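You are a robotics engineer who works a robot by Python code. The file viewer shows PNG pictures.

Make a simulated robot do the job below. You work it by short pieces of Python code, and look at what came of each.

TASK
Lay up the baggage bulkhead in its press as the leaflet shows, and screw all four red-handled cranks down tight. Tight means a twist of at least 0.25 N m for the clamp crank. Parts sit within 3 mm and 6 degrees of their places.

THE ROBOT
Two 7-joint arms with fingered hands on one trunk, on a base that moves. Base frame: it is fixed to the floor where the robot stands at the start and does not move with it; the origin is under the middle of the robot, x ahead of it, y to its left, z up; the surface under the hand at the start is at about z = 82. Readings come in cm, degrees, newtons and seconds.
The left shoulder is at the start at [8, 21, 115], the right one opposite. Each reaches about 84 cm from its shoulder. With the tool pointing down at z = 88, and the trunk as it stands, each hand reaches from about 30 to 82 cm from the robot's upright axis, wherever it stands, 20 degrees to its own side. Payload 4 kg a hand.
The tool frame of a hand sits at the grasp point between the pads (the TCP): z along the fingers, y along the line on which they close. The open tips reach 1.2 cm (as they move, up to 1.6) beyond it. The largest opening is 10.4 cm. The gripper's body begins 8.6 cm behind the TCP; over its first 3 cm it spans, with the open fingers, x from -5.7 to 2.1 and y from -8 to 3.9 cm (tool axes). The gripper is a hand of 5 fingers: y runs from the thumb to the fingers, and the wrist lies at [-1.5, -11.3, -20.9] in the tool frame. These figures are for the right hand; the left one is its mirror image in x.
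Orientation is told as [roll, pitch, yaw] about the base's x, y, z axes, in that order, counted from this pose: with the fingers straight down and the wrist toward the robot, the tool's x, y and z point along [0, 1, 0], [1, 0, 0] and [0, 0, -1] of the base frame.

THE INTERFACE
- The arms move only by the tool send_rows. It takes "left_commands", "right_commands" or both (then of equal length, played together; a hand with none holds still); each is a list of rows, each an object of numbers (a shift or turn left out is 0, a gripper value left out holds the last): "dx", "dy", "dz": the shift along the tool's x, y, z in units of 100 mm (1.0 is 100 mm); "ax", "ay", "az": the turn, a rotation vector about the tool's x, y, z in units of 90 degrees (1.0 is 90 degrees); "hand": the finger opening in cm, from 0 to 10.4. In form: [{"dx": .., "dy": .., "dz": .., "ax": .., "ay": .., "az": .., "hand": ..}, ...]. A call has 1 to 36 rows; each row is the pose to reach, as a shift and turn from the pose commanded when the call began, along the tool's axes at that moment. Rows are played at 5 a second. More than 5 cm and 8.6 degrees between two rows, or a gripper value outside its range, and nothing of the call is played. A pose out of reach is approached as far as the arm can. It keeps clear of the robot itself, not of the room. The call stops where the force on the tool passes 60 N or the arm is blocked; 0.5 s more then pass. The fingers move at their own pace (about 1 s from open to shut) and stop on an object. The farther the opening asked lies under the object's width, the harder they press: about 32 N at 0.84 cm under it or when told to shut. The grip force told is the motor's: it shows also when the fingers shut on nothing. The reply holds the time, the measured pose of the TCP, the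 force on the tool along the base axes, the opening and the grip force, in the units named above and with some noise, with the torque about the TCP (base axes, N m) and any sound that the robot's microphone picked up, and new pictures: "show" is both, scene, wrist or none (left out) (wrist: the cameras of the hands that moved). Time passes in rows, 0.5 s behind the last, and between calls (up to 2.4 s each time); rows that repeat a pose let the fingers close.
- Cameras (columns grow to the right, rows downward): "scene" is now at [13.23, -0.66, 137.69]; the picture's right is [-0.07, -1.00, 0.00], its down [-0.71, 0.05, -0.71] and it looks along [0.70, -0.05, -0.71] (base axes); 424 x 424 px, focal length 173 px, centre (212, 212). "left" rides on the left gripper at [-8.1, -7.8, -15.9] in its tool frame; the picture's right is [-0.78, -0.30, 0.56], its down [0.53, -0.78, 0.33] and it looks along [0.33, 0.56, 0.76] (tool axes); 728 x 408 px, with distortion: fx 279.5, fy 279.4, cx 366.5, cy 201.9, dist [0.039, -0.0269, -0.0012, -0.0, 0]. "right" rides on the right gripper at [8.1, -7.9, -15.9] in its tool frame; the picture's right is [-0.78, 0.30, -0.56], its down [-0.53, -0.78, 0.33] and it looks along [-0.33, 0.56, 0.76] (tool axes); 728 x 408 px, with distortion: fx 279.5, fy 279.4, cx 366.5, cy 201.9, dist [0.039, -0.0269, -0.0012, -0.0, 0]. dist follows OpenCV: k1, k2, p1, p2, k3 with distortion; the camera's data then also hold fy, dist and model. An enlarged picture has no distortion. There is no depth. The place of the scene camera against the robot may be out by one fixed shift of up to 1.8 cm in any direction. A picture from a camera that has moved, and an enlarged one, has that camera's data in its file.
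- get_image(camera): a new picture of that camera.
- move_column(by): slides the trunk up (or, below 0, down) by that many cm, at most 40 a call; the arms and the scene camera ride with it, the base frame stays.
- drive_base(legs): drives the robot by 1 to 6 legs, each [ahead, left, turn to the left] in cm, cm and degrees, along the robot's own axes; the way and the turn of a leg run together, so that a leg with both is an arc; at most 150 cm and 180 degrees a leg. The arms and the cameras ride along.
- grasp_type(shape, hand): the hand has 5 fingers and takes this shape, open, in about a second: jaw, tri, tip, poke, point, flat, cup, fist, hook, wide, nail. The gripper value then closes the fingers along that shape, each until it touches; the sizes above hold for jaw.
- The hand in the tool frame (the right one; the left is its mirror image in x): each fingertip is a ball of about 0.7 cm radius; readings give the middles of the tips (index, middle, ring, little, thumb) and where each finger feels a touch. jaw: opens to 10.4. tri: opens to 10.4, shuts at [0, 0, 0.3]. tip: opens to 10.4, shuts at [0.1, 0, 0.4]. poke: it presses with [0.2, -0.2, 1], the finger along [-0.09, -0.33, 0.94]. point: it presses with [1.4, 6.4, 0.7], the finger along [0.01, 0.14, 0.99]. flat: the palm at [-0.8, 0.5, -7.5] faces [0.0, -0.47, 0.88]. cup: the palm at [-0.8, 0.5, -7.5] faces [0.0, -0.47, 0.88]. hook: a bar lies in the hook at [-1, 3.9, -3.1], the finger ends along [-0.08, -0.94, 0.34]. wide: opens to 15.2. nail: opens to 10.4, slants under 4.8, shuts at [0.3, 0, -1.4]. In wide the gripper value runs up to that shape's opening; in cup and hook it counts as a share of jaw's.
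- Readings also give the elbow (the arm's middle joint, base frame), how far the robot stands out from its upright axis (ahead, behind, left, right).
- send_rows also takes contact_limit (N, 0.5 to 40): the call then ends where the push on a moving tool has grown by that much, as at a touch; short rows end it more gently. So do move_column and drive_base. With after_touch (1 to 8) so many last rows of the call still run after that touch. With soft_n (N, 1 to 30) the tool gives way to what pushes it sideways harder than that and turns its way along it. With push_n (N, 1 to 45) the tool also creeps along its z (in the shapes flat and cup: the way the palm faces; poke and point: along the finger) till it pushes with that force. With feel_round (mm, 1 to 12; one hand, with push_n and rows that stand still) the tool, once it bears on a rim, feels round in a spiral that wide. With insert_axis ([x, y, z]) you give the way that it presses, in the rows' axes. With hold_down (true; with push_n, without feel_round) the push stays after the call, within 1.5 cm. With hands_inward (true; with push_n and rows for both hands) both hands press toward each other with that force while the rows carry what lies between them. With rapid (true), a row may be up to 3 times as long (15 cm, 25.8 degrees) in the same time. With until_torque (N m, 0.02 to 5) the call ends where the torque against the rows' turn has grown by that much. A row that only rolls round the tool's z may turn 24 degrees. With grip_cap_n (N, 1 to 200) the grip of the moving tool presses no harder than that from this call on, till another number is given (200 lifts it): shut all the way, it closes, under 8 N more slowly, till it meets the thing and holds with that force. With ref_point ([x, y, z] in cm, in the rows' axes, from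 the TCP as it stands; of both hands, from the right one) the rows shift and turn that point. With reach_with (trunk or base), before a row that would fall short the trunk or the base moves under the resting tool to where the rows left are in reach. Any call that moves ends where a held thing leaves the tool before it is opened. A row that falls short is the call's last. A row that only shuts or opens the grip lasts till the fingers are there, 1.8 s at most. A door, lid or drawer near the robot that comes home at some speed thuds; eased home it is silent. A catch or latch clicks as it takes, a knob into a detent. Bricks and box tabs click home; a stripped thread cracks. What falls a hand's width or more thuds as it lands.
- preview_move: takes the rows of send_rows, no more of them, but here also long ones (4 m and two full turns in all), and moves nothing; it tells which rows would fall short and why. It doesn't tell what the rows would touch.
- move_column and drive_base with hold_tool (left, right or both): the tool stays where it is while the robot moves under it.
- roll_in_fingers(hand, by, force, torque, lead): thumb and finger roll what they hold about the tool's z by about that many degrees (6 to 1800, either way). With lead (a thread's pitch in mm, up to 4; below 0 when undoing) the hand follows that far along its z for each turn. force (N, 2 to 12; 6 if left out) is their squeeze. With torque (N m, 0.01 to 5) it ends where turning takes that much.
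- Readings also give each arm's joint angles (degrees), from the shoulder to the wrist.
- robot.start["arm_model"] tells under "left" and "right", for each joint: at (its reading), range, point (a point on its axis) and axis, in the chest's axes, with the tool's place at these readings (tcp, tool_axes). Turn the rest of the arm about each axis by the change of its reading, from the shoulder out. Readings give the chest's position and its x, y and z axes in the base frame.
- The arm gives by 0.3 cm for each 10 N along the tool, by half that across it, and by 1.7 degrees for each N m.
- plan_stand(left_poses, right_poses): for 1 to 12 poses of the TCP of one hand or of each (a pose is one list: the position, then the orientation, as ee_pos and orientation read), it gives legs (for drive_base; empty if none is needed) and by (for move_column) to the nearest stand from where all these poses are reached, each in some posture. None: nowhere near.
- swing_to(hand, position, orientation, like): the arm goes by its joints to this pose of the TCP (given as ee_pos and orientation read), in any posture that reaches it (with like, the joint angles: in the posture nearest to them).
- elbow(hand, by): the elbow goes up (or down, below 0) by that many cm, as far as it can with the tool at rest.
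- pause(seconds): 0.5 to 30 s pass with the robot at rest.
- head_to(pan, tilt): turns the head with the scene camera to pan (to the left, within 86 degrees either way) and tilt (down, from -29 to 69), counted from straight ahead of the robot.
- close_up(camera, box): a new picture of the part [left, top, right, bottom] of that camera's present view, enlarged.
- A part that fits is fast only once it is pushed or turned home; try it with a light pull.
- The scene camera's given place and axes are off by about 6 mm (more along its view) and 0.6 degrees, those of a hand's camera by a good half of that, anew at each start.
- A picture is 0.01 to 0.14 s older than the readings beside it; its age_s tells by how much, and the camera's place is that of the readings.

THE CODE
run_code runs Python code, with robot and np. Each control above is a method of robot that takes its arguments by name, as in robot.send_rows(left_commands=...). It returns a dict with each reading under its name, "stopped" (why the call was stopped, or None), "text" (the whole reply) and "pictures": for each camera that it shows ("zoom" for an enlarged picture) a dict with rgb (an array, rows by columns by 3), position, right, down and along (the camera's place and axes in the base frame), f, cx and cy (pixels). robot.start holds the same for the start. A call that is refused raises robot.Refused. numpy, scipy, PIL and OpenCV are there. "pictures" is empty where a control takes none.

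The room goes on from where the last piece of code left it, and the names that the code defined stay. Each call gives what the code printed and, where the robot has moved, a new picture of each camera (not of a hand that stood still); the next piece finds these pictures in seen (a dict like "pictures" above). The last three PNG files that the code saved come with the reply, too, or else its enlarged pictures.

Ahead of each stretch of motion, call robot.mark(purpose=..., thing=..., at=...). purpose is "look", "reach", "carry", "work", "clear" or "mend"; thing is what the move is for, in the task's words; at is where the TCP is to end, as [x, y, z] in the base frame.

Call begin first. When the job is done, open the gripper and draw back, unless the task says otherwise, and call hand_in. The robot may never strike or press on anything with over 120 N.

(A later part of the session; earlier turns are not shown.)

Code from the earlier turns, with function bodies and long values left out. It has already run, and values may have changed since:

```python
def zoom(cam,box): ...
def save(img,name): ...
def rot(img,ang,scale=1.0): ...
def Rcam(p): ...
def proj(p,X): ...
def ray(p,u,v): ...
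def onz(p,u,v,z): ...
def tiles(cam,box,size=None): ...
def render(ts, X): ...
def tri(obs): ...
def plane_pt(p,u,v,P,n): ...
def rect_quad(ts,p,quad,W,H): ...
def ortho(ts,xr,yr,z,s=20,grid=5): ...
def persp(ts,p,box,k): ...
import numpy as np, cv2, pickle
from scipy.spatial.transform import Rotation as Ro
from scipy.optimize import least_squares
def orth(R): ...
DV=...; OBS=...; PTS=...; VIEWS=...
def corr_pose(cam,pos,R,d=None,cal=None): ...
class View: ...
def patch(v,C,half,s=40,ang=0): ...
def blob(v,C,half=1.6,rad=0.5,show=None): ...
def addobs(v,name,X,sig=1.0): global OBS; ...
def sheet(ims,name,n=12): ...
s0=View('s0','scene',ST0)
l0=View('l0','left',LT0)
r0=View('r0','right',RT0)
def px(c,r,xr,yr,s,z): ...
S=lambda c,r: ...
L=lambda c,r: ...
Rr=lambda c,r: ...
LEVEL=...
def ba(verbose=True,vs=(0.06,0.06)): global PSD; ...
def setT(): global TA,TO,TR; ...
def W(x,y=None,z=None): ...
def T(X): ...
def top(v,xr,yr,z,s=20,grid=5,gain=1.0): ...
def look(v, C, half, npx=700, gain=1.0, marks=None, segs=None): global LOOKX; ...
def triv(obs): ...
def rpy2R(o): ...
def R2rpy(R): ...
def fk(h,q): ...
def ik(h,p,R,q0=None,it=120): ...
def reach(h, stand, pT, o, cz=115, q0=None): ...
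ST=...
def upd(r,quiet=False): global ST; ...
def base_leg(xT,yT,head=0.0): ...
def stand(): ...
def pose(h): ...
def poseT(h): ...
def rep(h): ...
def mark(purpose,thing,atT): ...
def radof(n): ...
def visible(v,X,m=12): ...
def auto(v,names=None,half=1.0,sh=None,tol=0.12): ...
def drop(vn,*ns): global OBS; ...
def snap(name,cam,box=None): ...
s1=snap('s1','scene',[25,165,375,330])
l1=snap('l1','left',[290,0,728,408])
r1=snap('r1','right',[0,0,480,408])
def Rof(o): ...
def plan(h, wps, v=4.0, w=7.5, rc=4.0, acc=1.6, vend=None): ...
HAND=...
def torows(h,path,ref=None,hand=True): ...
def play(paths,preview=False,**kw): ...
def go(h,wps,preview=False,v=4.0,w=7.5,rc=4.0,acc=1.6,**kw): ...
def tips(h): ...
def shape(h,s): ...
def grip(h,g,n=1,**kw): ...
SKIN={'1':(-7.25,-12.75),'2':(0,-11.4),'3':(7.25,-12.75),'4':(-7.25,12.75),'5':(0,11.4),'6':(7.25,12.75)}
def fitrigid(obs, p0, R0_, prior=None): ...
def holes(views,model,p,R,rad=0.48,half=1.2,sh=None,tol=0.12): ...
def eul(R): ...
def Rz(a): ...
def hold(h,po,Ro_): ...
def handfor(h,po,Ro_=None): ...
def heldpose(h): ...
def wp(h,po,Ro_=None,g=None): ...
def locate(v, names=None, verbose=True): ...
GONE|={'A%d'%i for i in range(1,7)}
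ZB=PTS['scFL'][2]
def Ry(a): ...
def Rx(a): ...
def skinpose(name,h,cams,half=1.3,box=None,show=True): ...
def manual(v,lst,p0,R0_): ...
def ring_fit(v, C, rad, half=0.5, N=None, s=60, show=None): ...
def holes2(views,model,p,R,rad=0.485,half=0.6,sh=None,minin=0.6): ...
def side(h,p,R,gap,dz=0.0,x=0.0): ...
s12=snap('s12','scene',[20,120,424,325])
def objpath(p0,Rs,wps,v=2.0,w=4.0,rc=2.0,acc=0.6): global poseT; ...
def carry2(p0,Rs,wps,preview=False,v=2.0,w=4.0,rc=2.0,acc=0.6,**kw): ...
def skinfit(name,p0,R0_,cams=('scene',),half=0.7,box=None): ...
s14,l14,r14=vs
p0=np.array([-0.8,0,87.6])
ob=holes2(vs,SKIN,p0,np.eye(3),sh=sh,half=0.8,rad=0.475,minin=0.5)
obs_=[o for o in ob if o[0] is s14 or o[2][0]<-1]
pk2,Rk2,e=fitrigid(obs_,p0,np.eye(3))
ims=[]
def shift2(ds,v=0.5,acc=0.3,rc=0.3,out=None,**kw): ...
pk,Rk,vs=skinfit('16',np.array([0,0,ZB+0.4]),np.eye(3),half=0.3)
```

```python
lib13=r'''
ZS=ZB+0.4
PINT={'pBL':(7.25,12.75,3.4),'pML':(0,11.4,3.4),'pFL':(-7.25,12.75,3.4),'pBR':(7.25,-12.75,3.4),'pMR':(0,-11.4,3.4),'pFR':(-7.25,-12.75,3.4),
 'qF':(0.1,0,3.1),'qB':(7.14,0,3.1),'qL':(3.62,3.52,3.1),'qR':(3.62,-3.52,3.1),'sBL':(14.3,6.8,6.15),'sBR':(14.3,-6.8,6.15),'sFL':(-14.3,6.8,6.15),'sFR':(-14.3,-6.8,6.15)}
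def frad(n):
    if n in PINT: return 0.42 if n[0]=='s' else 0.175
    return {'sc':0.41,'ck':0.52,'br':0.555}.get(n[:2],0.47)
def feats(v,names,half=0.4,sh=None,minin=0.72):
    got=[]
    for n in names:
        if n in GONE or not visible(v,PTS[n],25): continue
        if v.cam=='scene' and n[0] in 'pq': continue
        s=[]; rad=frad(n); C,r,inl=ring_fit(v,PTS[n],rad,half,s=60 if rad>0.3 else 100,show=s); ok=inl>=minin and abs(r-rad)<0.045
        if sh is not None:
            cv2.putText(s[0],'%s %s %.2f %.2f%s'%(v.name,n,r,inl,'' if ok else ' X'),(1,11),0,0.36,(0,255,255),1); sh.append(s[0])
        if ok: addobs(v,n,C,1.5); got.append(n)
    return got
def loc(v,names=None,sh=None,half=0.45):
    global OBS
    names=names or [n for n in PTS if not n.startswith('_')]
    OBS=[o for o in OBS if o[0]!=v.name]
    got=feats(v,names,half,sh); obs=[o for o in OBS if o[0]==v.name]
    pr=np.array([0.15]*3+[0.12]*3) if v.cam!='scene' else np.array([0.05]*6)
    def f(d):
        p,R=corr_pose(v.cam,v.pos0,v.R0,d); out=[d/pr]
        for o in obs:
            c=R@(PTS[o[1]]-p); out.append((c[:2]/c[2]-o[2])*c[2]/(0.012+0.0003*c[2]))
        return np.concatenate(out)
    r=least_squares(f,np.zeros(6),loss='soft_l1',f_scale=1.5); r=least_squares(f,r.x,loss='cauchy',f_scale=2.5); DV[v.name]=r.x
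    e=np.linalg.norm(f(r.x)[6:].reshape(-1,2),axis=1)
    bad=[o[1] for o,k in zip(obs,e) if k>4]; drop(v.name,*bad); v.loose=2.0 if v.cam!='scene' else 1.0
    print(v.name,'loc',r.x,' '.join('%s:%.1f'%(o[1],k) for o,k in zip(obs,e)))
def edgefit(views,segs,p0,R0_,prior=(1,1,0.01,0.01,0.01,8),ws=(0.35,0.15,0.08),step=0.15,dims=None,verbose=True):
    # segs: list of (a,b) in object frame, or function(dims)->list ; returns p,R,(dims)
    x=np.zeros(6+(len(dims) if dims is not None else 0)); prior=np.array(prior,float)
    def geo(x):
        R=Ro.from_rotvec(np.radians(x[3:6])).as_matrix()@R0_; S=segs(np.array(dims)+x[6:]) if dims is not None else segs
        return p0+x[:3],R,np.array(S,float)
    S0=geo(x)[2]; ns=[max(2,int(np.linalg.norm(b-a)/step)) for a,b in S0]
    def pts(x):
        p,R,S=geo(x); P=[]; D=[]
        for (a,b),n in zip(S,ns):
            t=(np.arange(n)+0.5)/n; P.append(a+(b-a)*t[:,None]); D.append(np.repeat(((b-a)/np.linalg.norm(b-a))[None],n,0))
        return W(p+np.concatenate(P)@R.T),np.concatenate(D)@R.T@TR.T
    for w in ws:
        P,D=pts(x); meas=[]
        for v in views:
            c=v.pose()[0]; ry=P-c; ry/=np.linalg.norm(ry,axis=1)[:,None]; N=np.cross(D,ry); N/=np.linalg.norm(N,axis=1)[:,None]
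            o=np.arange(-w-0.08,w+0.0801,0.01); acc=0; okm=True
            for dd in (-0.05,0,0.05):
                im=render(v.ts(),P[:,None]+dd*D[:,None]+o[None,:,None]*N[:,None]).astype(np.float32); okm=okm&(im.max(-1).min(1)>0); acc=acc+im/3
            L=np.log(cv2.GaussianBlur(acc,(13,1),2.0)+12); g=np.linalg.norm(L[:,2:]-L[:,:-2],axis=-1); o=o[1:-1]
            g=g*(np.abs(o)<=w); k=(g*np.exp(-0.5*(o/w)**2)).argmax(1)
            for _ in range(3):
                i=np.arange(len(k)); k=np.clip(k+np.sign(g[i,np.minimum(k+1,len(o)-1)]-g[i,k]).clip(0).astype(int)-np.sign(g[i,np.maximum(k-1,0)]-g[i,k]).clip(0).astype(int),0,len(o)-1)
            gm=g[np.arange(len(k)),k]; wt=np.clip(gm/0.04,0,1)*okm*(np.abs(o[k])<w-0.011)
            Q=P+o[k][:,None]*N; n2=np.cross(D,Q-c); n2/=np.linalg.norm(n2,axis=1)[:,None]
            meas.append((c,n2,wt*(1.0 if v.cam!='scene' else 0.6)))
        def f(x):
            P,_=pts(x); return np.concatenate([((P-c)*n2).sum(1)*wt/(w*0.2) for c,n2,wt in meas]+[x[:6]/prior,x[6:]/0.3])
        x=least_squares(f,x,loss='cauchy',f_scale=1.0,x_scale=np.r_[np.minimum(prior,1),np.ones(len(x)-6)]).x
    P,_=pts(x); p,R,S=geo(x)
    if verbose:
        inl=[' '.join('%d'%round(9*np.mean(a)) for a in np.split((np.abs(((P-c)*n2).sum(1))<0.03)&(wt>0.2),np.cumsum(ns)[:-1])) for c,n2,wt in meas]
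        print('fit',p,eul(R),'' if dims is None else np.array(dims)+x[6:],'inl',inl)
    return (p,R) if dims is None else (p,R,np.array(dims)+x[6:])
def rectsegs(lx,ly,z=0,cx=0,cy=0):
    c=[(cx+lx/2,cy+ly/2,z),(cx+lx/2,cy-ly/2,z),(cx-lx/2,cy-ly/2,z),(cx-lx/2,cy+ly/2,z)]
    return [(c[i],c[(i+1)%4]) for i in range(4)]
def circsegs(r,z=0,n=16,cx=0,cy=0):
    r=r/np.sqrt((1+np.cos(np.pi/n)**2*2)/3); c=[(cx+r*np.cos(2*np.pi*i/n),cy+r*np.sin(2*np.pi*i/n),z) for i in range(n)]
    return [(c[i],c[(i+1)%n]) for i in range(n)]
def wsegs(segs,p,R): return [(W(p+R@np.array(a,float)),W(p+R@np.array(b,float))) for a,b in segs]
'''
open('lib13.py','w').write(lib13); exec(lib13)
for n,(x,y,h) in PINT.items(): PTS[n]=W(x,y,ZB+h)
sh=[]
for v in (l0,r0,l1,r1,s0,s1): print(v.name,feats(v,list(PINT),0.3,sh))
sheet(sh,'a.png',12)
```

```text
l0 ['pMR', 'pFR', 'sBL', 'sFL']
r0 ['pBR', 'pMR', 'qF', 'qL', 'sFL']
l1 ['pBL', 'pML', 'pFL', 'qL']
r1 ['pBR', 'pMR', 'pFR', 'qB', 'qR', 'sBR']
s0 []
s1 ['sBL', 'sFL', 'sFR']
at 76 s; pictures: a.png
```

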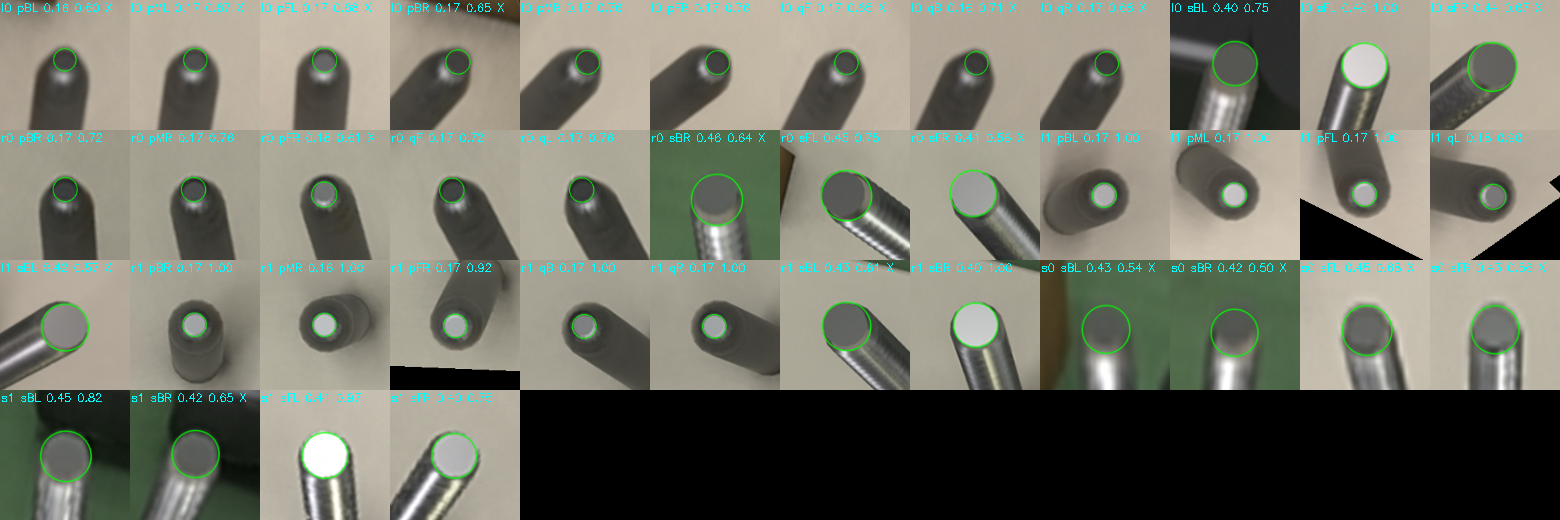

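```python
for v in (l0,r0,l1,r1): feats(v,[n for n in PINT if n[0]!='s'],0.25,None,minin=0.55)
drop('l0','sBL'); drop('r0','sFL'); drop('s1','sBL')
LEVEL['pins']=[n for n in PINT if n[0]=='p']; LEVEL['qpins']=[n for n in PINT if n[0]=='q']; LEVEL['studs']=[n for n in PINT if n[0]=='s']
l16=snap('l16','left',[200,0,728,408]); r16=snap('r16','right',[0,0,530,408])
sh=[]; loc(l16,sh=sh); loc(r16,sh=sh); sheet(sh,'a.png',12)
keepv={'s0','l0','r0','s1','l1','r1','s2','l2','l10','l16','r16','s12'}
OBS=[o for o in OBS if o[0] in keepv]
for n in ('l0','r0','l1','r1','l2','l10'): VIEWS[n].loose=2.0
ba(); setT(); print(TO,TA)
for n in list(PINT)+['scFL','lb1','lb2','lb3','lb4','db1','db2']: print(n,T(PTS[n])-[0,0,PTS['scFL'][2]])
print(PTS['scFL'][2])
```

```text
l16 loc [ 0.    0.1   0.04  0.05  0.02 -0.  ] scBL:0.5 B3:0.6 lb1:0.1 ck1:0.1 ck2:0.2 br1a:0.1 br2a:0.3 pML:0.2 pFL:0.2 sBL:0.2
r16 loc [-0.1   0.13  0.05 -0.04 -0.13 -0.09] scBR:0.3 lb2:0.2 ck3:0.7 ck4:0.2 pMR:0.4 pFR:1.1 qF:0.7 qB:0.7 qL:0.2
cost 15.1 nobs 195
scene [-0.3   0.78 -0.67  0.11  0.65  0.27] +- [0.12 0.09 0.12 0.06 0.07 0.07]
left [ 0.13 -0.29  0.03 -0.08 -0.06 -0.  ] +- [0.08 0.08 0.12 0.08 0.08 0.09]
right [-0.31  0.03 -0.09 -0.11  0.04  0.51] +- [0.12 0.1  0.11 0.09 0.09 0.1 ]
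l0 24 rms mm 0.08 worst br1a 0.18 dv [ 0.07 -0.03 -0.05 -0.08 -0.01 -0.08]
l1 21 rms mm 0.07 worst qL 0.14 dv [-0.01 -0.01  0.03  0.09 -0.01  0.04]
l10 8 rms mm 0.05 worst br2b 0.07 dv [-0.   -0.12  0.   -0.02 -0.02  0.06]
l16 10 rms mm 0.08 worst br2a 0.16 dv [-0.    0.08  0.04  0.05  0.02 -0.02]
l2 11 rms mm 0.06 worst _t2 0.17 dv [-0.03  0.02 -0.02 -0.04  0.   -0.  ]
r0 15 rms mm 0.11 worst pFR 0.27 dv [-0.04  0.01  0.02 -0.02  0.02  0.06]
r1 17 rms mm 0.07 worst pMR 0.11 dv [ 0.03 -0.06 -0.05 -0.01  0.02  0.05]
r16 9 rms mm 0.07 worst scBR 0.11 dv [-0.05  0.06  0.    0.02 -0.03 -0.05]
s0 28 rms mm 0.07 worst B6 0.16 dv [-0.03 -0.01  0.01 -0.01  0.02 -0.01]
s1 26 rms mm 0.05 worst B4 0.12 dv [ 0.02  0.01 -0.01 -0.   -0.    0.  ]
s12 4 rms mm 0.03 worst scBL 0.04 dv [ 0.01 -0.   -0.01  0.   -0.01  0.  ]
s2 22 rms mm 0.09 worst _t2 0.26 dv [ 0.01  0.    0.    0.   -0.    0.  ]
[78.32  2.35  0.  ] -14.084084170166914
pBL [ 7.25 12.76  3.45]
pML [ 0.01 11.41  3.45]
pFL [-7.23 12.75  3.45]
pBR [  7.24 -12.74   3.45]
pMR [ -0.01 -11.39   3.45]
pFR [ -7.25 -12.74   3.45]
qF [0.09 0.01 3.15]
qB [7.11 0.   3.15]
qL [3.61 3.53 3.14]
qR [ 3.59 -3.52  3.15]
sBL [14.39  6.78  6.09]
sBR [14.32 -6.79  6.09]
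sFL [-14.28   6.8    6.09]
sFR [-14.3   -6.8    6.09]
scFL [-16.6   20.21   0.  ]
lb1 [24.74 14.04  0.09]
lb2 [37.72 -9.1   0.09]
lb3 [  9.68 -56.2    0.09]
lb4 [ -9.54 -57.92   0.09]
db1 [ 24.9  -56.06   0.09]
db2 [46.36 -4.51  0.09]
83.81221250922913
at 84 s; pictures: a.png
```

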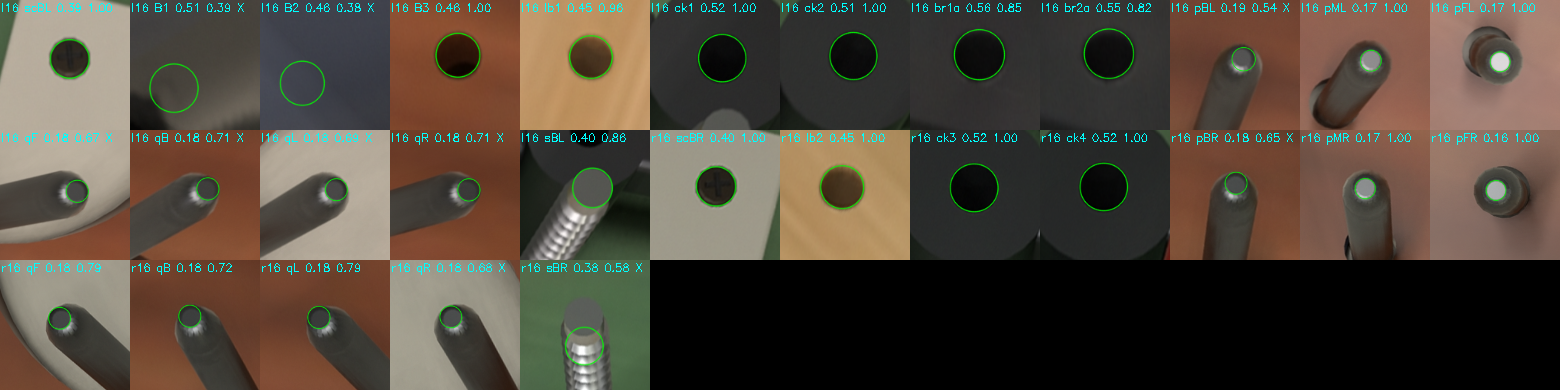

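```python
ZB=PTS['scFL'][2]; ZS=ZB+0.4; ZT=ZB-1.8; print(ZB)
for n in PINT:
    x,y,h=PINT[n]
    if n[0]=='p': h=3.45
    if n[0]=='q': h=3.15; x={'qF':0.08,'qB':7.12}.get(n,3.6)
    PINT[n]=(x,y,h); PTS[n]=W(x,y,ZB+h)
for v in (s12,): loc(v)
OBJ={}; ims=[]
for n,yaw,d,vs in [('lb1',-4,(4.4,4.4),[s1,l1,l16]),('lb2',-33,(4.4,4.4),[s1,r1,l1]),('lb3',-3,(4.4,4.4),[s12,r1]),('lb4',-23,(4.4,4.4),[s12,r0]),('db1',-7,(3,7),[s12,s0]),('db2',20,(3,7),[s1,l1,r1])]:
    p,R,dd=edgefit(vs,lambda d:rectsegs(*d),T(PTS[n]),Rz(yaw),dims=d); OBJ[n]=(p,R); print(n,p-T(PTS[n]))
    ims.append(look(vs[0],W(p),4.5,300,gain=1.4,segs=wsegs(rectsegs(*dd),p,R)))
sheet(ims,'a.png',3)
p,R,dd=edgefit([r0,s1],lambda d:circsegs(d[0],n=32)+circsegs(d[1],n=32),np.array([-8.3,-33,ZT+1.9]),np.eye(3),prior=(1,1,0.2,0.01,0.01,0.01),dims=(5.7,4.0),verbose=False); OBJ['ring']=(p,R); print('ring',p,dd)
save(look(r0,W(p),8,500,segs=wsegs(circsegs(dd[0],n=32)+circsegs(dd[1],n=32),p,R)),'b.png')
```

```text
83.81221250922913
s12 loc [ 0.02 -0.    0.01  0.01  0.    0.  ] scFL:0.2 scFR:0.4 B1:0.4 B4:0.0 lb4:0.4 sFL:0.2 sFR:0.5
fit [24.75 14.05 83.89] [-0.   -0.   -5.26] [4.44 4.43] inl ['9 3 8 9', '9 9 9 9', '9 9 9 9']
lb1 [ 0.01  0.   -0.01]
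fit [37.74 -9.11 83.88] [  0.    -0.   -33.47] [4.46 4.44] inl ['9 4 9 9', '9 9 9 9', '9 9 9 9']
lb2 [ 0.02 -0.01 -0.02]
fit [  9.69 -56.22  83.9 ] [-0.   -0.   -3.35] [4.43 4.46] inl ['7 9 9 9', '9 9 9 9']
lb3 [ 0.01 -0.02  0.  ]
fit [ -9.54 -57.92  83.9 ] [ -0.     0.   -22.97] [4.45 4.44] inl ['9 9 9 9', '9 9 9 9']
lb4 [ 0.01 -0.   -0.  ]
fit [ 24.95 -56.11  83.82] [-0.    0.   -6.54] [3.21 7.04] inl ['9 9 9 9', '9 9 9 8']
db1 [ 0.05 -0.04 -0.08]
fit [46.38 -4.52 83.87] [ 0.  -0.  21.7] [3.2  7.08] inl ['8 9 6 8', '9 9 9 9', '9 9 9 8']
db2 [ 0.01 -0.   -0.04]
ring [ -8.09 -32.86  83.93] [5.61 3.98]
at 84 s; pictures: a.png, b.png
```

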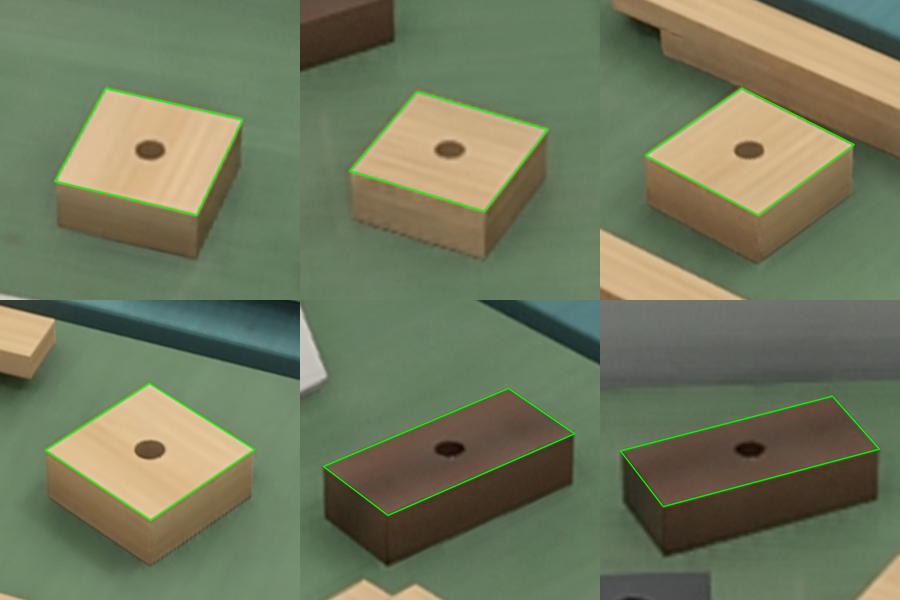

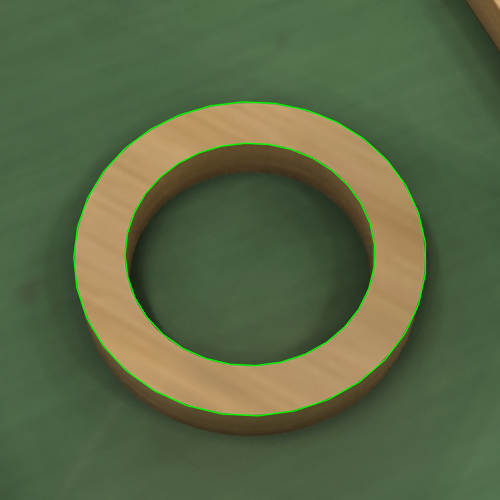

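```python
lib14=r'''
def gpose(n,dyaw=0,off=(0,0),depth=0.6):
    p,R=OBJ[n]; yaw=eul(R)[2]+dyaw
    return np.r_[(p+Rz(yaw)@np.array([off[0],off[1],0]))[:2],p[2]-depth+0.36],(0,0,yaw)
def both(wl,wr,preview=False,v=4.0,w=7.5,rc=3.0,acc=1.3,**kw):
    paths={}
    if wl: paths['left']=plan('left',wl,v,w,rc,acc)
    if wr: paths['right']=plan('right',wr,v,w,rc,acc)
    return play(paths,preview,**kw)
def grip2(hs,g,n=1,**kw):
    r=upd(robot.send_rows(**{h+'_commands':[dict(hand=float(g))]*n for h in hs},**kw))
    for h in hs: HAND[h]=g; rep(h); print('  tips',[ST[h+'_fingertips'][i] for i in (0,1,4)],'touch',ST.get(h+'_touch'))
    return r
def shq(h,s):
    r=upd(robot.grasp_type(shape=s,hand=h)); HAND[h]=10.4
'''
open('lib14.py','w').write(lib14); exec(lib14)
gl_,ol=gpose('lb1'); gr_,or_=gpose('lb4')
wl=[(gl_+[-1,0.5,5],ol,6.2),(gl_,ol,6.2)]; wr=[(gr_+[0.5,1,5],or_,6.2),(gr_,or_,6.2)]
both(wl,wr,preview=True)
mark('reach','light blocks',gr_)
shq('left','tri'); shq('right','tri')
r=both(wl,wr)
print(gl_,gr_)
l17=snap('l17','left',[230,60,600,408]); r17=snap('r17','right',[130,60,500,408])
ims=[]
for v,h,n in ((l17,'left','lb1'),(r17,'right','lb4')):
    p,R=OBJ[n]; ims.append(look(v,W(p),6,600,gain=1.3,segs=wsegs(rectsegs(4.4,4.4),p,R),marks=W(tips(h)[[0,1,4]])))
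    print((tips(h)[[0,1,4]]-p)@R)
sheet(ims,'a.png')
```

```text
15 rows: every row is in reach
left fingertips at the last pose, as now bent (base frame): [[110.8, 8.1, 83.3], [105.7, 10.9, 88.4], [105.8, 12.5, 89.2], [106.1, 13.6, 89.9], [100.1, 11.9, 83.5]]
right fingertips at the last pose, as now bent (base frame): [[59.6, -54.9, 83.3], [54.3, -52.1, 88.3], [53.0, -53.2, 89.1], [52.3, -54.0, 89.8], [50.4, -48.0, 83.4]]
| left joints allow a turn about the tool's z of: [60.0, -70.0] / right joints allow a turn about the tool's z of: [210.0, -150.0]
left T [24.63 13.94 83.72] rpy [ 0.   -0.2  -5.12] F [-1.26  0.51 -0.6 ] tq [-0.03 -0.02 -0.01] open 6.02 grip 0.0 q [17.0, 59.3, -51.7, 55.9, 30.2, -63.9, 21.5] elb [-13.06  30.23  98.58]
right T [ -9.37 -57.98  83.47] rpy [  0.2    0.1  -22.72] F [0.65 0.68 0.1 ] tq [ 0.   -0.02  0.  ] open 5.98 grip 0.0 q [86.8, 32.5, -31.2, 90.9, 35.3, -84.8, -24.8] elb [-37.08 -35.46  88.75]
[24.75 14.05 83.65] [ -9.54 -57.92  83.66]
[[ 3.72 -0.97 -0.61]
 [ 3.59  0.86 -0.56]
 [-4.04 -0.12 -0.51]]
[[ 3.92  0.85 -0.75]
 [ 4.   -0.97 -0.83]
 [-3.68 -0.05 -0.61]]
at 92 s; pictures: scene, right, left, a.png
```

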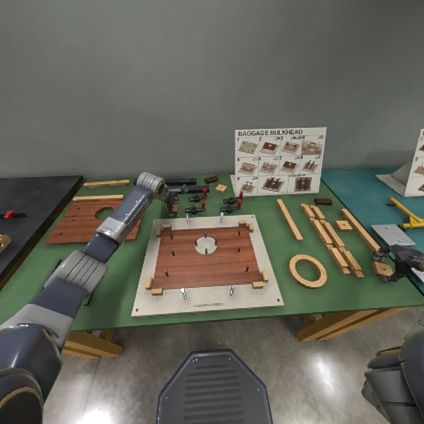

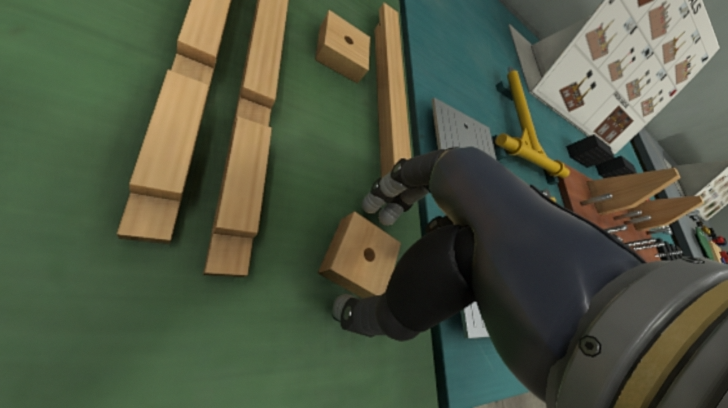

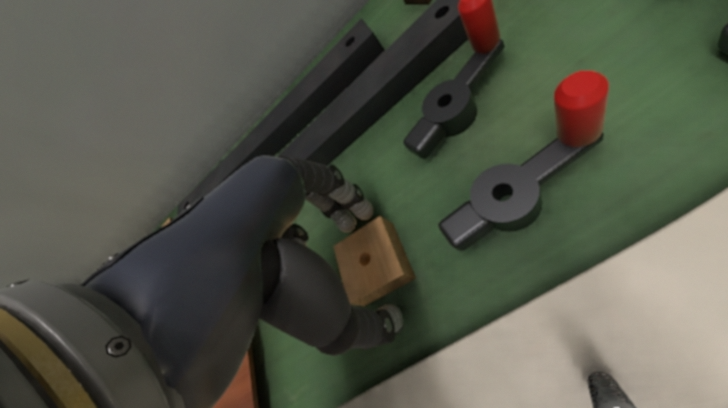

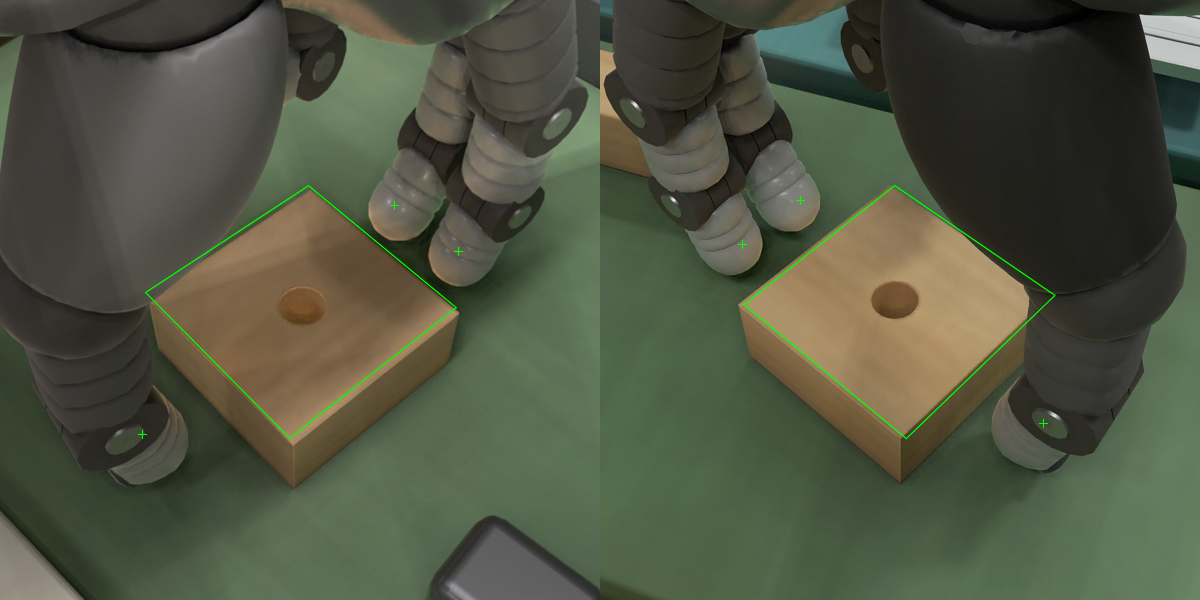

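```python
lib15=r'''
HB={'left':[215,60,600,408],'right':[130,60,515,408]}
def boxsegs(lx,ly,lz=1.89):
    return rectsegs(lx,ly)
def truepose(v,h):
    # hand pose in T corrected by the view's located offset
    p,R=poseT(h); c0,C0=corr_pose(v.cam,v.pos0,v.R0); c1,C1=v.pose(); Q=C1.T@C0
    return T(c1+Q@(W(p)-c0)),TR.T@Q@TR@R
def camframe(v,p,R):
    c,C=v.pose(); return C@(W(p)-c),C@TR@R
def fromcam(v,t,Q):
    c,C=v.pose(); return T(c+C.T@t),TR.T@C.T@Q
if 'INCAM' not in globals(): INCAM={}
if 'NV' not in globals(): NV=[20]
def nsnap(cam,box=None):
    NV[0]+=1; return snap(cam[0]+str(NV[0]),cam,box)
def gripfit(h,segs,p,R,names=None,prior=(1,1,0.01,0.3,0.3,8),ws=(0.5,0.25,0.12,0.08)):
    # just after closing, part still on the table
    v=nsnap(h); loc(v,names)
    p,R=edgefit([v],segs,p,R,prior=prior,ws=ws); INCAM[h]=camframe(v,p,R); hold(h,p,R)
    return v,p,R
def hoverfit(h,segs,names=None,prior=(0.3,0.3,0.03,1.5,1.5,3),ws=(0.25,0.12,0.08),extra=(),v=None):
    if v is None: v=nsnap(h); loc(v,names)
    p0,R0_=fromcam(v,*INCAM[h]); p,R=edgefit([v]+list(extra),segs,p0,R0_,prior=prior,ws=ws); print('   slip',p-p0,eul(R@R0_.T)); INCAM[h]=camframe(v,p,R); hold(h,p,R)
    return v,p,R
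'''
open('lib15.py','w').write(lib15); exec(lib15)
LB=rectsegs(4.42,4.42)+circsegs(0.46,n=8); DB=rectsegs(3.2,7.02)+circsegs(0.46,n=8)
mark('carry','light blocks',(-7.25,-12.75,86))
r=grip2(['left','right'],0,grip_cap_n=10)
GONE|={'lb1','lb4'}
ims=[]
for h,n in (('left','lb1'),('right','lb4')):
    v,p,R=gripfit(h,LB,*OBJ[n]); ims.append(look(v,W(p),5,500,gain=1.3,segs=wsegs(LB,p,R)))
zh=ZB+3.45+0.7+1.89
wl=[wp('left',np.r_[OBJ['lb1'][0][:2],zh+1.5],Rz(-4)),wp('left',(-7.25,12.75,zh+1.5)),wp('left',(-7.25,12.75,zh))]
wr=[wp('right',np.r_[OBJ['lb4'][0][:2],zh+0.5],Rz(-20)),wp('right',(-7.25,-12.75,zh+1.5)),wp('right',(-7.25,-12.75,zh))]
both(wl,wr,preview=True)
r=both(wl,wr)
for h in ('left','right'):
    v,p,R=hoverfit(h,LB); ims.append(look(v,W(p)-[0,0,1.5],6,500,gain=1.3,segs=wsegs(LB,p,R)))
sheet(ims,'a.png',2)
```

```text
left T [24.62 13.94 83.72] rpy [ 0.   -0.2  -5.12] F [ 0.   -1.24  0.6 ] tq [0.02 0.   0.01] open 4.0 grip 10.1 q [17.0, 59.3, -51.6, 55.9, 30.3, -64.0, 21.5] elb [-13.06  30.23  98.58]
  tips [[-0.91, 2.59, 0.39], [0.9, 2.63, 0.43], [-0.05, -2.8, 0.26]] touch [[-0.94, 2.09, 0.41], [0.9, 2.15, 0.37], None, None, [0.0, -2.34, 0.28]]
right T [ -9.38 -57.98  83.46] rpy [  0.2    0.1  -22.72] F [ 0.92  0.44 -0.3 ] tq [-0.03 -0.03 -0.01] open 3.82 grip 10.0 q [86.8, 32.5, -31.2, 90.9, 35.3, -84.9, -24.8] elb [-37.08 -35.46  88.75]
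  tips [[0.9, 2.74, 0.41], [-0.91, 2.62, 0.39], [-0.03, -2.81, 0.24]] touch [[0.87, 2.19, 0.45], [-0.93, 2.1, 0.38], None, None, [-0.01, -2.3, 0.34]]
l21 loc [-0.12  0.02  0.06  0.02 -0.02 -0.01] ck1:0.1 ck2:0.3 br1b:0.4 br2b:0.4
fit [24.56 14.03 83.9 ] [ 0.24 -0.28 -4.39]  inl ['6 9 7 7 9 9 9 4 9 9 9 4']
r22 loc [ 0.03  0.08  0.05  0.03 -0.01 -0.  ] lb3:0.1
fit [ -9.33 -58.01  83.9 ] [ -0.29   0.7  -23.18]  inl ['9 4 6 9 9 9 9 9 9 9 9 9']
18 rows: every row is in reach
left fingertips at the last pose, as now bent (base frame): [[76.8, 15.0, 89.2], [77.3, 16.7, 89.2], [74.5, 19.1, 95.4], [74.7, 20.2, 96.0], [71.8, 17.2, 89.3]]
right fingertips at the last pose, as now bent (base frame): [[71.0, -8.0, 89.0], [70.5, -9.7, 89.0], [66.9, -10.5, 95.1], [66.5, -11.5, 95.7], [65.5, -7.5, 89.0]]
| left joints allow a turn about the tool's z of: [250.0, -10.0] / right joints allow a turn about the tool's z of: [10.0, -250.0]
left T [-7.2  12.87 89.8 ] rpy [-0.3  -0.1  -1.02] F [ 0.39 -0.31  0.  ] tq [ 0.01  0.02 -0.03] open 3.75 grip 10.5 q [47.2, 30.7, -76.9, 134.4, 9.9, -108.5, 41.9] elb [-28.12  33.55  88.88]
right T [ -7.22 -12.71  89.38] rpy [ 0.5  -0.5   0.38] F [-0.65 -0.68  0.4 ] tq [0.03 0.01 0.01] open 3.89 grip 9.3 q [41.5, 19.8, -66.9, 134.4, 1.4, -108.1, 30.0] elb [-31.17 -28.17  86.57]
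l23 loc [-0.01 -0.09 -0.   -0.03  0.01 -0.08] scBL:0.3 B3:0.1 B6:0.4 ck1:0.0 ck2:0.1 br1a:0.3 br2a:0.5 qB:0.0 sBL:0.2 sFL:0.1
fit [-7.35 12.87 89.73] [-0.06  0.03 -0.16]  inl ['8 9 5 6 9 9 9 9 9 9 9 9']
   slip [-0.02 -0.   -0.07] [0.05 0.3  0.22]
r24 loc [ 0.02  0.1   0.03  0.1  -0.07  0.06] scBR:0.5 lb2:0.0 ck3:0.2 ck4:0.2 pBR:3.5 qF:0.5 qB:0.2 qR:0.5 sFR:0.2
fit [ -7.34 -12.77  89.87] [ 0.64  0.15 -0.17]  inl ['9 5 6 9 9 9 9 9 9 9 9 9']
   slip [-0.06  0.05  0.11] [ 0.68  0.08 -0.1 ]
at 98 s; pictures: scene, right, left, a.png
```

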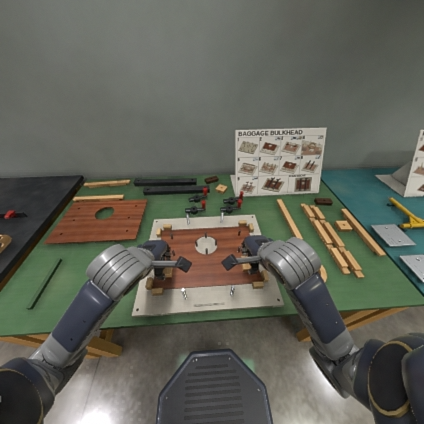

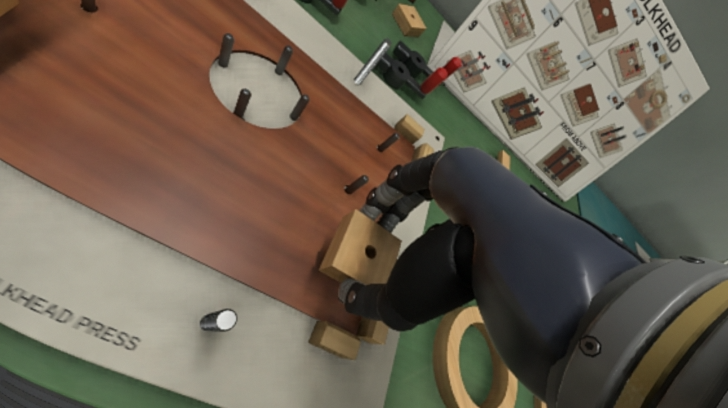

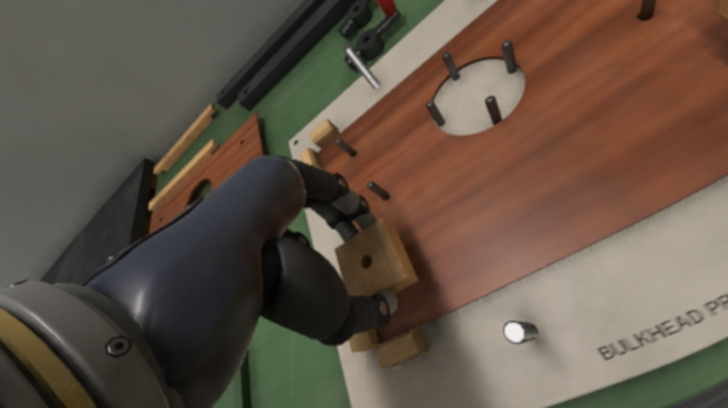

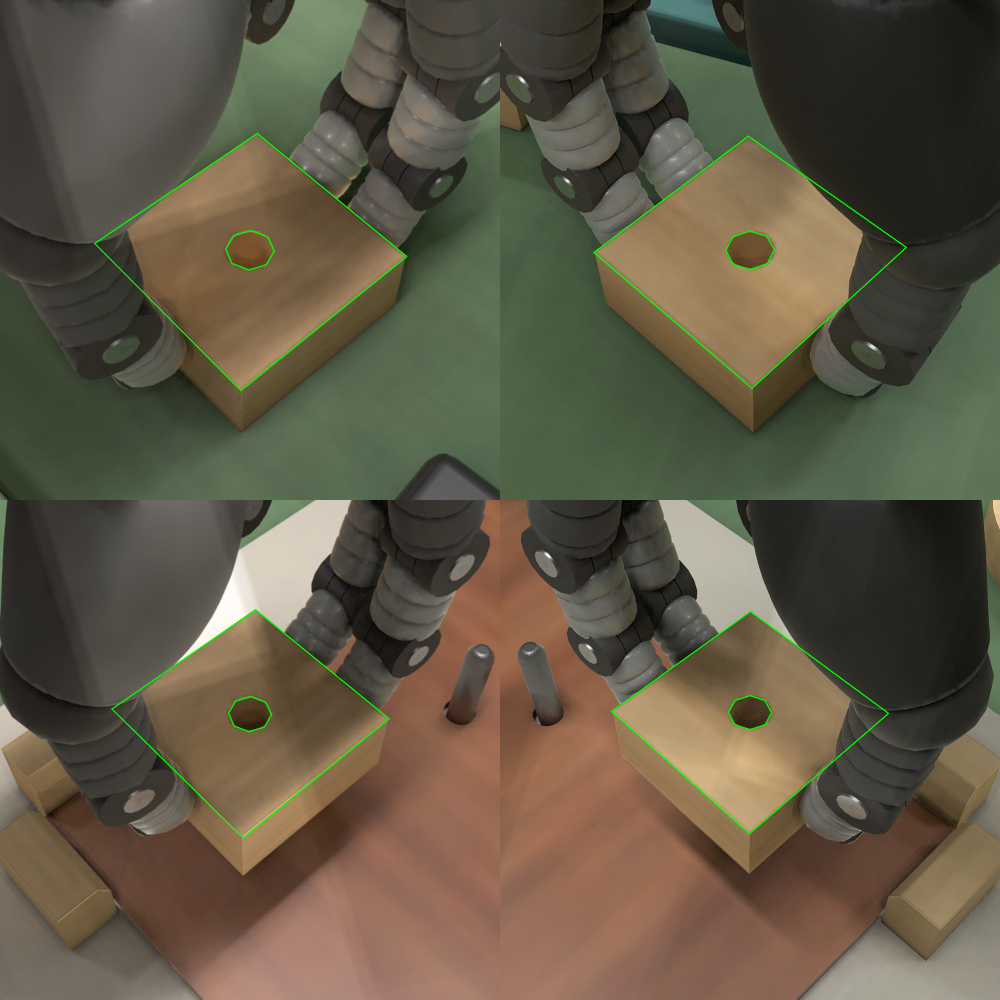

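```python
ZF=ZS+1.89
tl=np.array([-7.19,12.69,ZF]); tr_=np.array([-7.19,-12.69,ZF])
wl=[wp('left',(-7.25,12.75,89.3)),wp('left',tl+[0,0,0.02])]; wr=[wp('right',(-7.25,-12.75,89.3)),wp('right',tr_+[0,0,0.02])]
mark('carry','light blocks',wr[-1][0])
r=both(wl,wr,v=0.5,acc=0.3,rc=0.3,contact_limit=4)
ims=[]
for h in ('left','right'):
    v,p,R=hoverfit(h,rectsegs(4.42,4.42)); ims.append(look(v,W(p)-[0,0,0.5],6,500,gain=1.3,segs=wsegs(LB,p,R)))
sheet(ims,'a.png',2)
```

```text
| left joints allow a turn about the tool's z of: [250.0, -20.0] / right joints allow a turn about the tool's z of: [30.0, -250.0]
left T [-7.07 12.73 86.09] rpy [-0.3   0.   -0.62] F [ 0.75 -0.12  1.  ] tq [-0.   -0.03 -0.03] open 3.8 grip 10.1 q [60.1, 24.1, -91.1, 131.6, 2.8, -99.7, 39.0] elb [-32.22  32.91  87.46]
right T [ -7.18 -12.67  85.7 ] rpy [-0.5  -0.7   0.38] F [-0.34  0.53  1.5 ] tq [-0.    0.06 -0.04] open 3.85 grip 9.4 q [57.4, 2.1, -78.7, 131.5, -11.2, -96.2, 16.3] elb [-38.04 -22.04  84.99]
l25 loc [ 0.19 -0.09  0.05  0.03 -0.05 -0.06] B2:0.3 B3:0.3 B6:0.2 ck1:0.3 br1a:0.2 pFL:0.2 qB:0.2 qL:0.5 sFL:0.1
fit [-7.21 12.71 86.15] [ 0.05 -0.21  1.11]  inl ['8 9 5 7']
   slip [-0.01 -0.04  0.02] [ 0.1  -0.37  0.79]
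r26 loc [ 0.06  0.07  0.02 -0.06  0.04 -0.04] scBR:0.6 ck3:0.2 ck4:0.2 pMR:0.5 qF:0.2 sBR:0.4 sFR:0.3
fit [ -7.23 -12.69  86.16] [ 0.1   0.13 -1.33]  inl ['9 6 6 9']
   slip [-0.01  0.03  0.  ] [ 0.46  0.28 -1.15]
at 100 s; pictures: scene, right, left, a.png
```

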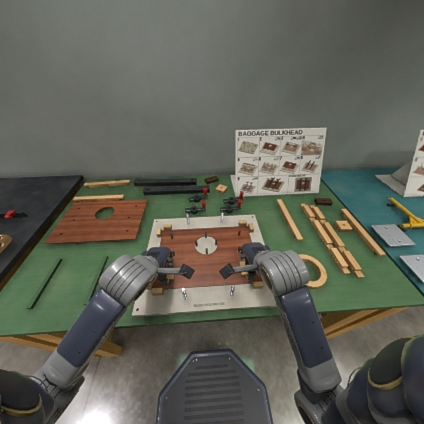

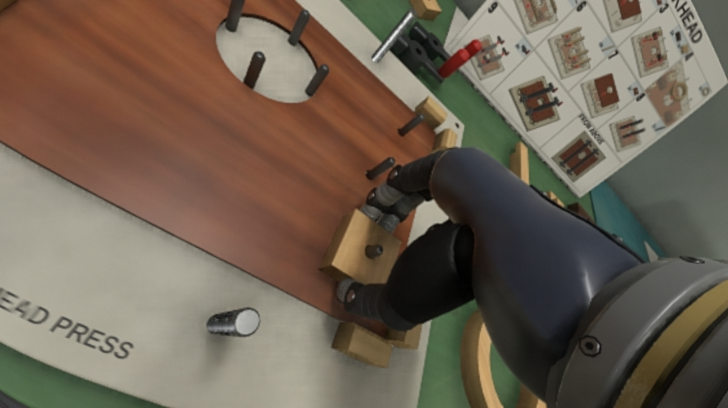

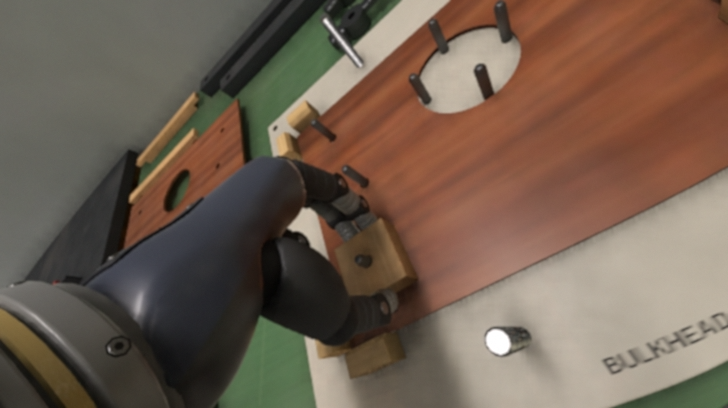

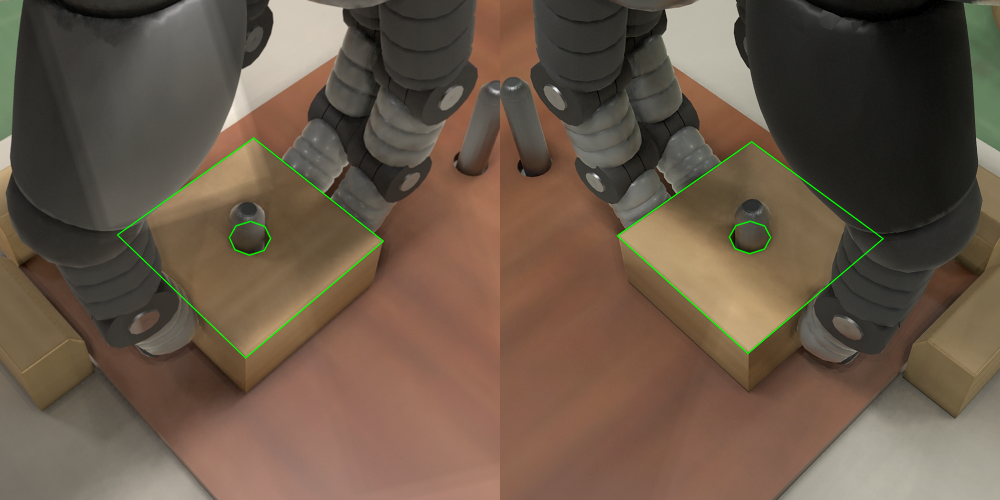

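```python
lib16=r'''
def settle_release(targets,g,extra=None):
    # targets: hand -> (pos,R) of the held part; small last correction, then open
    a={}
    for h,(p,R) in targets.items():
        hp,hR=handfor(h,p,R); rows=torows(h,[(hp,hR,None)]*2+[(hp,hR,g[h] if isinstance(g,dict) else g)],hand=True); a[h+'_commands']=rows; HAND[h]=rows[-1]['hand']
    r=upd(robot.send_rows(**a))
    for h in targets: rep(h)
    return r
'''
open('lib16.py','w').write(lib16); exec(lib16)
mark('clear','light blocks',poseT('right')[0]+[0,0,4])
pl_,_=heldpose('left'); pr_,_=heldpose('right')
r=settle_release({'left':(np.r_[tl[:2],pl_[2]],Rz(-0.2)),'right':(np.r_[tr_[:2],pr_[2]],Rz(0.2))},5.3)
print(ST['left_touch'] if 'left_touch' in r else None)
pl_,Rl_=poseT('left'); pr_,Rr_=poseT('right')
gr_,or_=gpose('lb3')
wl=[(pl_+[0,0,4],None,5.3),((0,24,94),(0,0,0),6.2)]
wr=[(pr_+[0,0,5],None,5.3),(gr_+[-1,1,6],or_,6.2),(gr_,or_,6.2)]
both(wl,wr,preview=True)
mark('reach','light block',gr_)
r=both(wl,wr,rc=2.5)
sv=nsnap('scene',[120,170,300,325]); locate(sv)
ims=[]
for y in (12.75,-12.75):
    p,R=edgefit([sv],rectsegs(4.42,4.42),np.array([-7.25,y,ZF+0.04]),np.eye(3)); ims.append(look(sv,W(p),5,500,gain=1.3,segs=wsegs(rectsegs(4.42,4.42),p,R)))
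sheet(ims,'a.png'); print((tips('right')[[0,1,4]]-OBJ['lb3'][0])@OBJ['lb3'][1])
```

```text
left T [-7.03 12.73 86.11] rpy [-0.3   0.2  -2.02] F [0.15 0.24 0.  ] tq [ 0.02 -0.   -0.01] open 5.24 grip 0.0 q [60.8, 24.6, -90.8, 131.6, 4.5, -99.0, 37.6] elb [-32.51  33.41  87.81]
right T [ -7.1  -12.65  85.64] rpy [-0.5  -1.    1.78] F [-0.51  0.39 -0.5 ] tq [-0.02 -0.01  0.02] open 5.28 grip 0.0 q [58.8, 0.0, -78.4, 131.6, -11.0, -94.8, 12.6] elb [-38.86 -21.54  84.87]
None
18 rows: every row is in reach
left fingertips at the last pose, as now bent (base frame): [[87.2, 23.8, 93.5], [87.7, 25.6, 93.5], [84.1, 28.1, 99.6], [84.2, 29.2, 100.2], [80.8, 26.4, 93.6]]
right fingertips at the last pose, as now bent (base frame): [[77.7, -54.7, 83.2], [77.3, -56.4, 83.2], [73.0, -56.7, 89.4], [72.4, -57.7, 89.9], [71.0, -53.5, 83.3]]
| left joints allow a turn about the tool's z of: [210.0, -30.0] / right joints allow a turn about the tool's z of: [120.0, -40.0]
left T [ 0.08 23.86 94.05] rpy [ 0.3   0.3  -0.22] F [-0.41 -0.82 -0.2 ] tq [0.02 0.   0.01] open 6.16 grip 0.0 q [55.0, 43.7, -54.4, 122.1, 33.0, -104.3, 24.6] elb [-26.73  38.58  92.44]
right T [  9.97 -56.22  83.66] rpy [ 0.    0.   -3.12] F [-0.19  0.36 -0.4 ] tq [-0.02  0.03  0.  ] open 6.21 grip 0.0 q [61.6, 55.5, -36.4, 54.4, 48.3, -69.6, -30.6] elb [-26.68 -42.28  96.88]
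s27 scFL(0.02,0.02) scBL(0.03,0.02) scFR(0.03,0.00) scBR(0.03,0.01)
s27 located [ 0.01  0.03 -0.   -0.01 -0.   -0.  ] res mm [ 0.01  0.01  0.01 -0.02 -0.    0.02 -0.02 -0.01]
fit [-7.21 12.71 86.15] [ 0.   -0.   -0.58]  inl ['9 9 9 9']
fit [ -7.2  -12.69  86.15] [-0.   -0.    0.05]  inl ['9 9 9 9']
[[ 4.08  0.94 -0.61]
 [ 4.09 -0.8  -0.61]
 [-3.52  0.03 -0.52]]
at 107 s; pictures: scene, right, left, a.png
```

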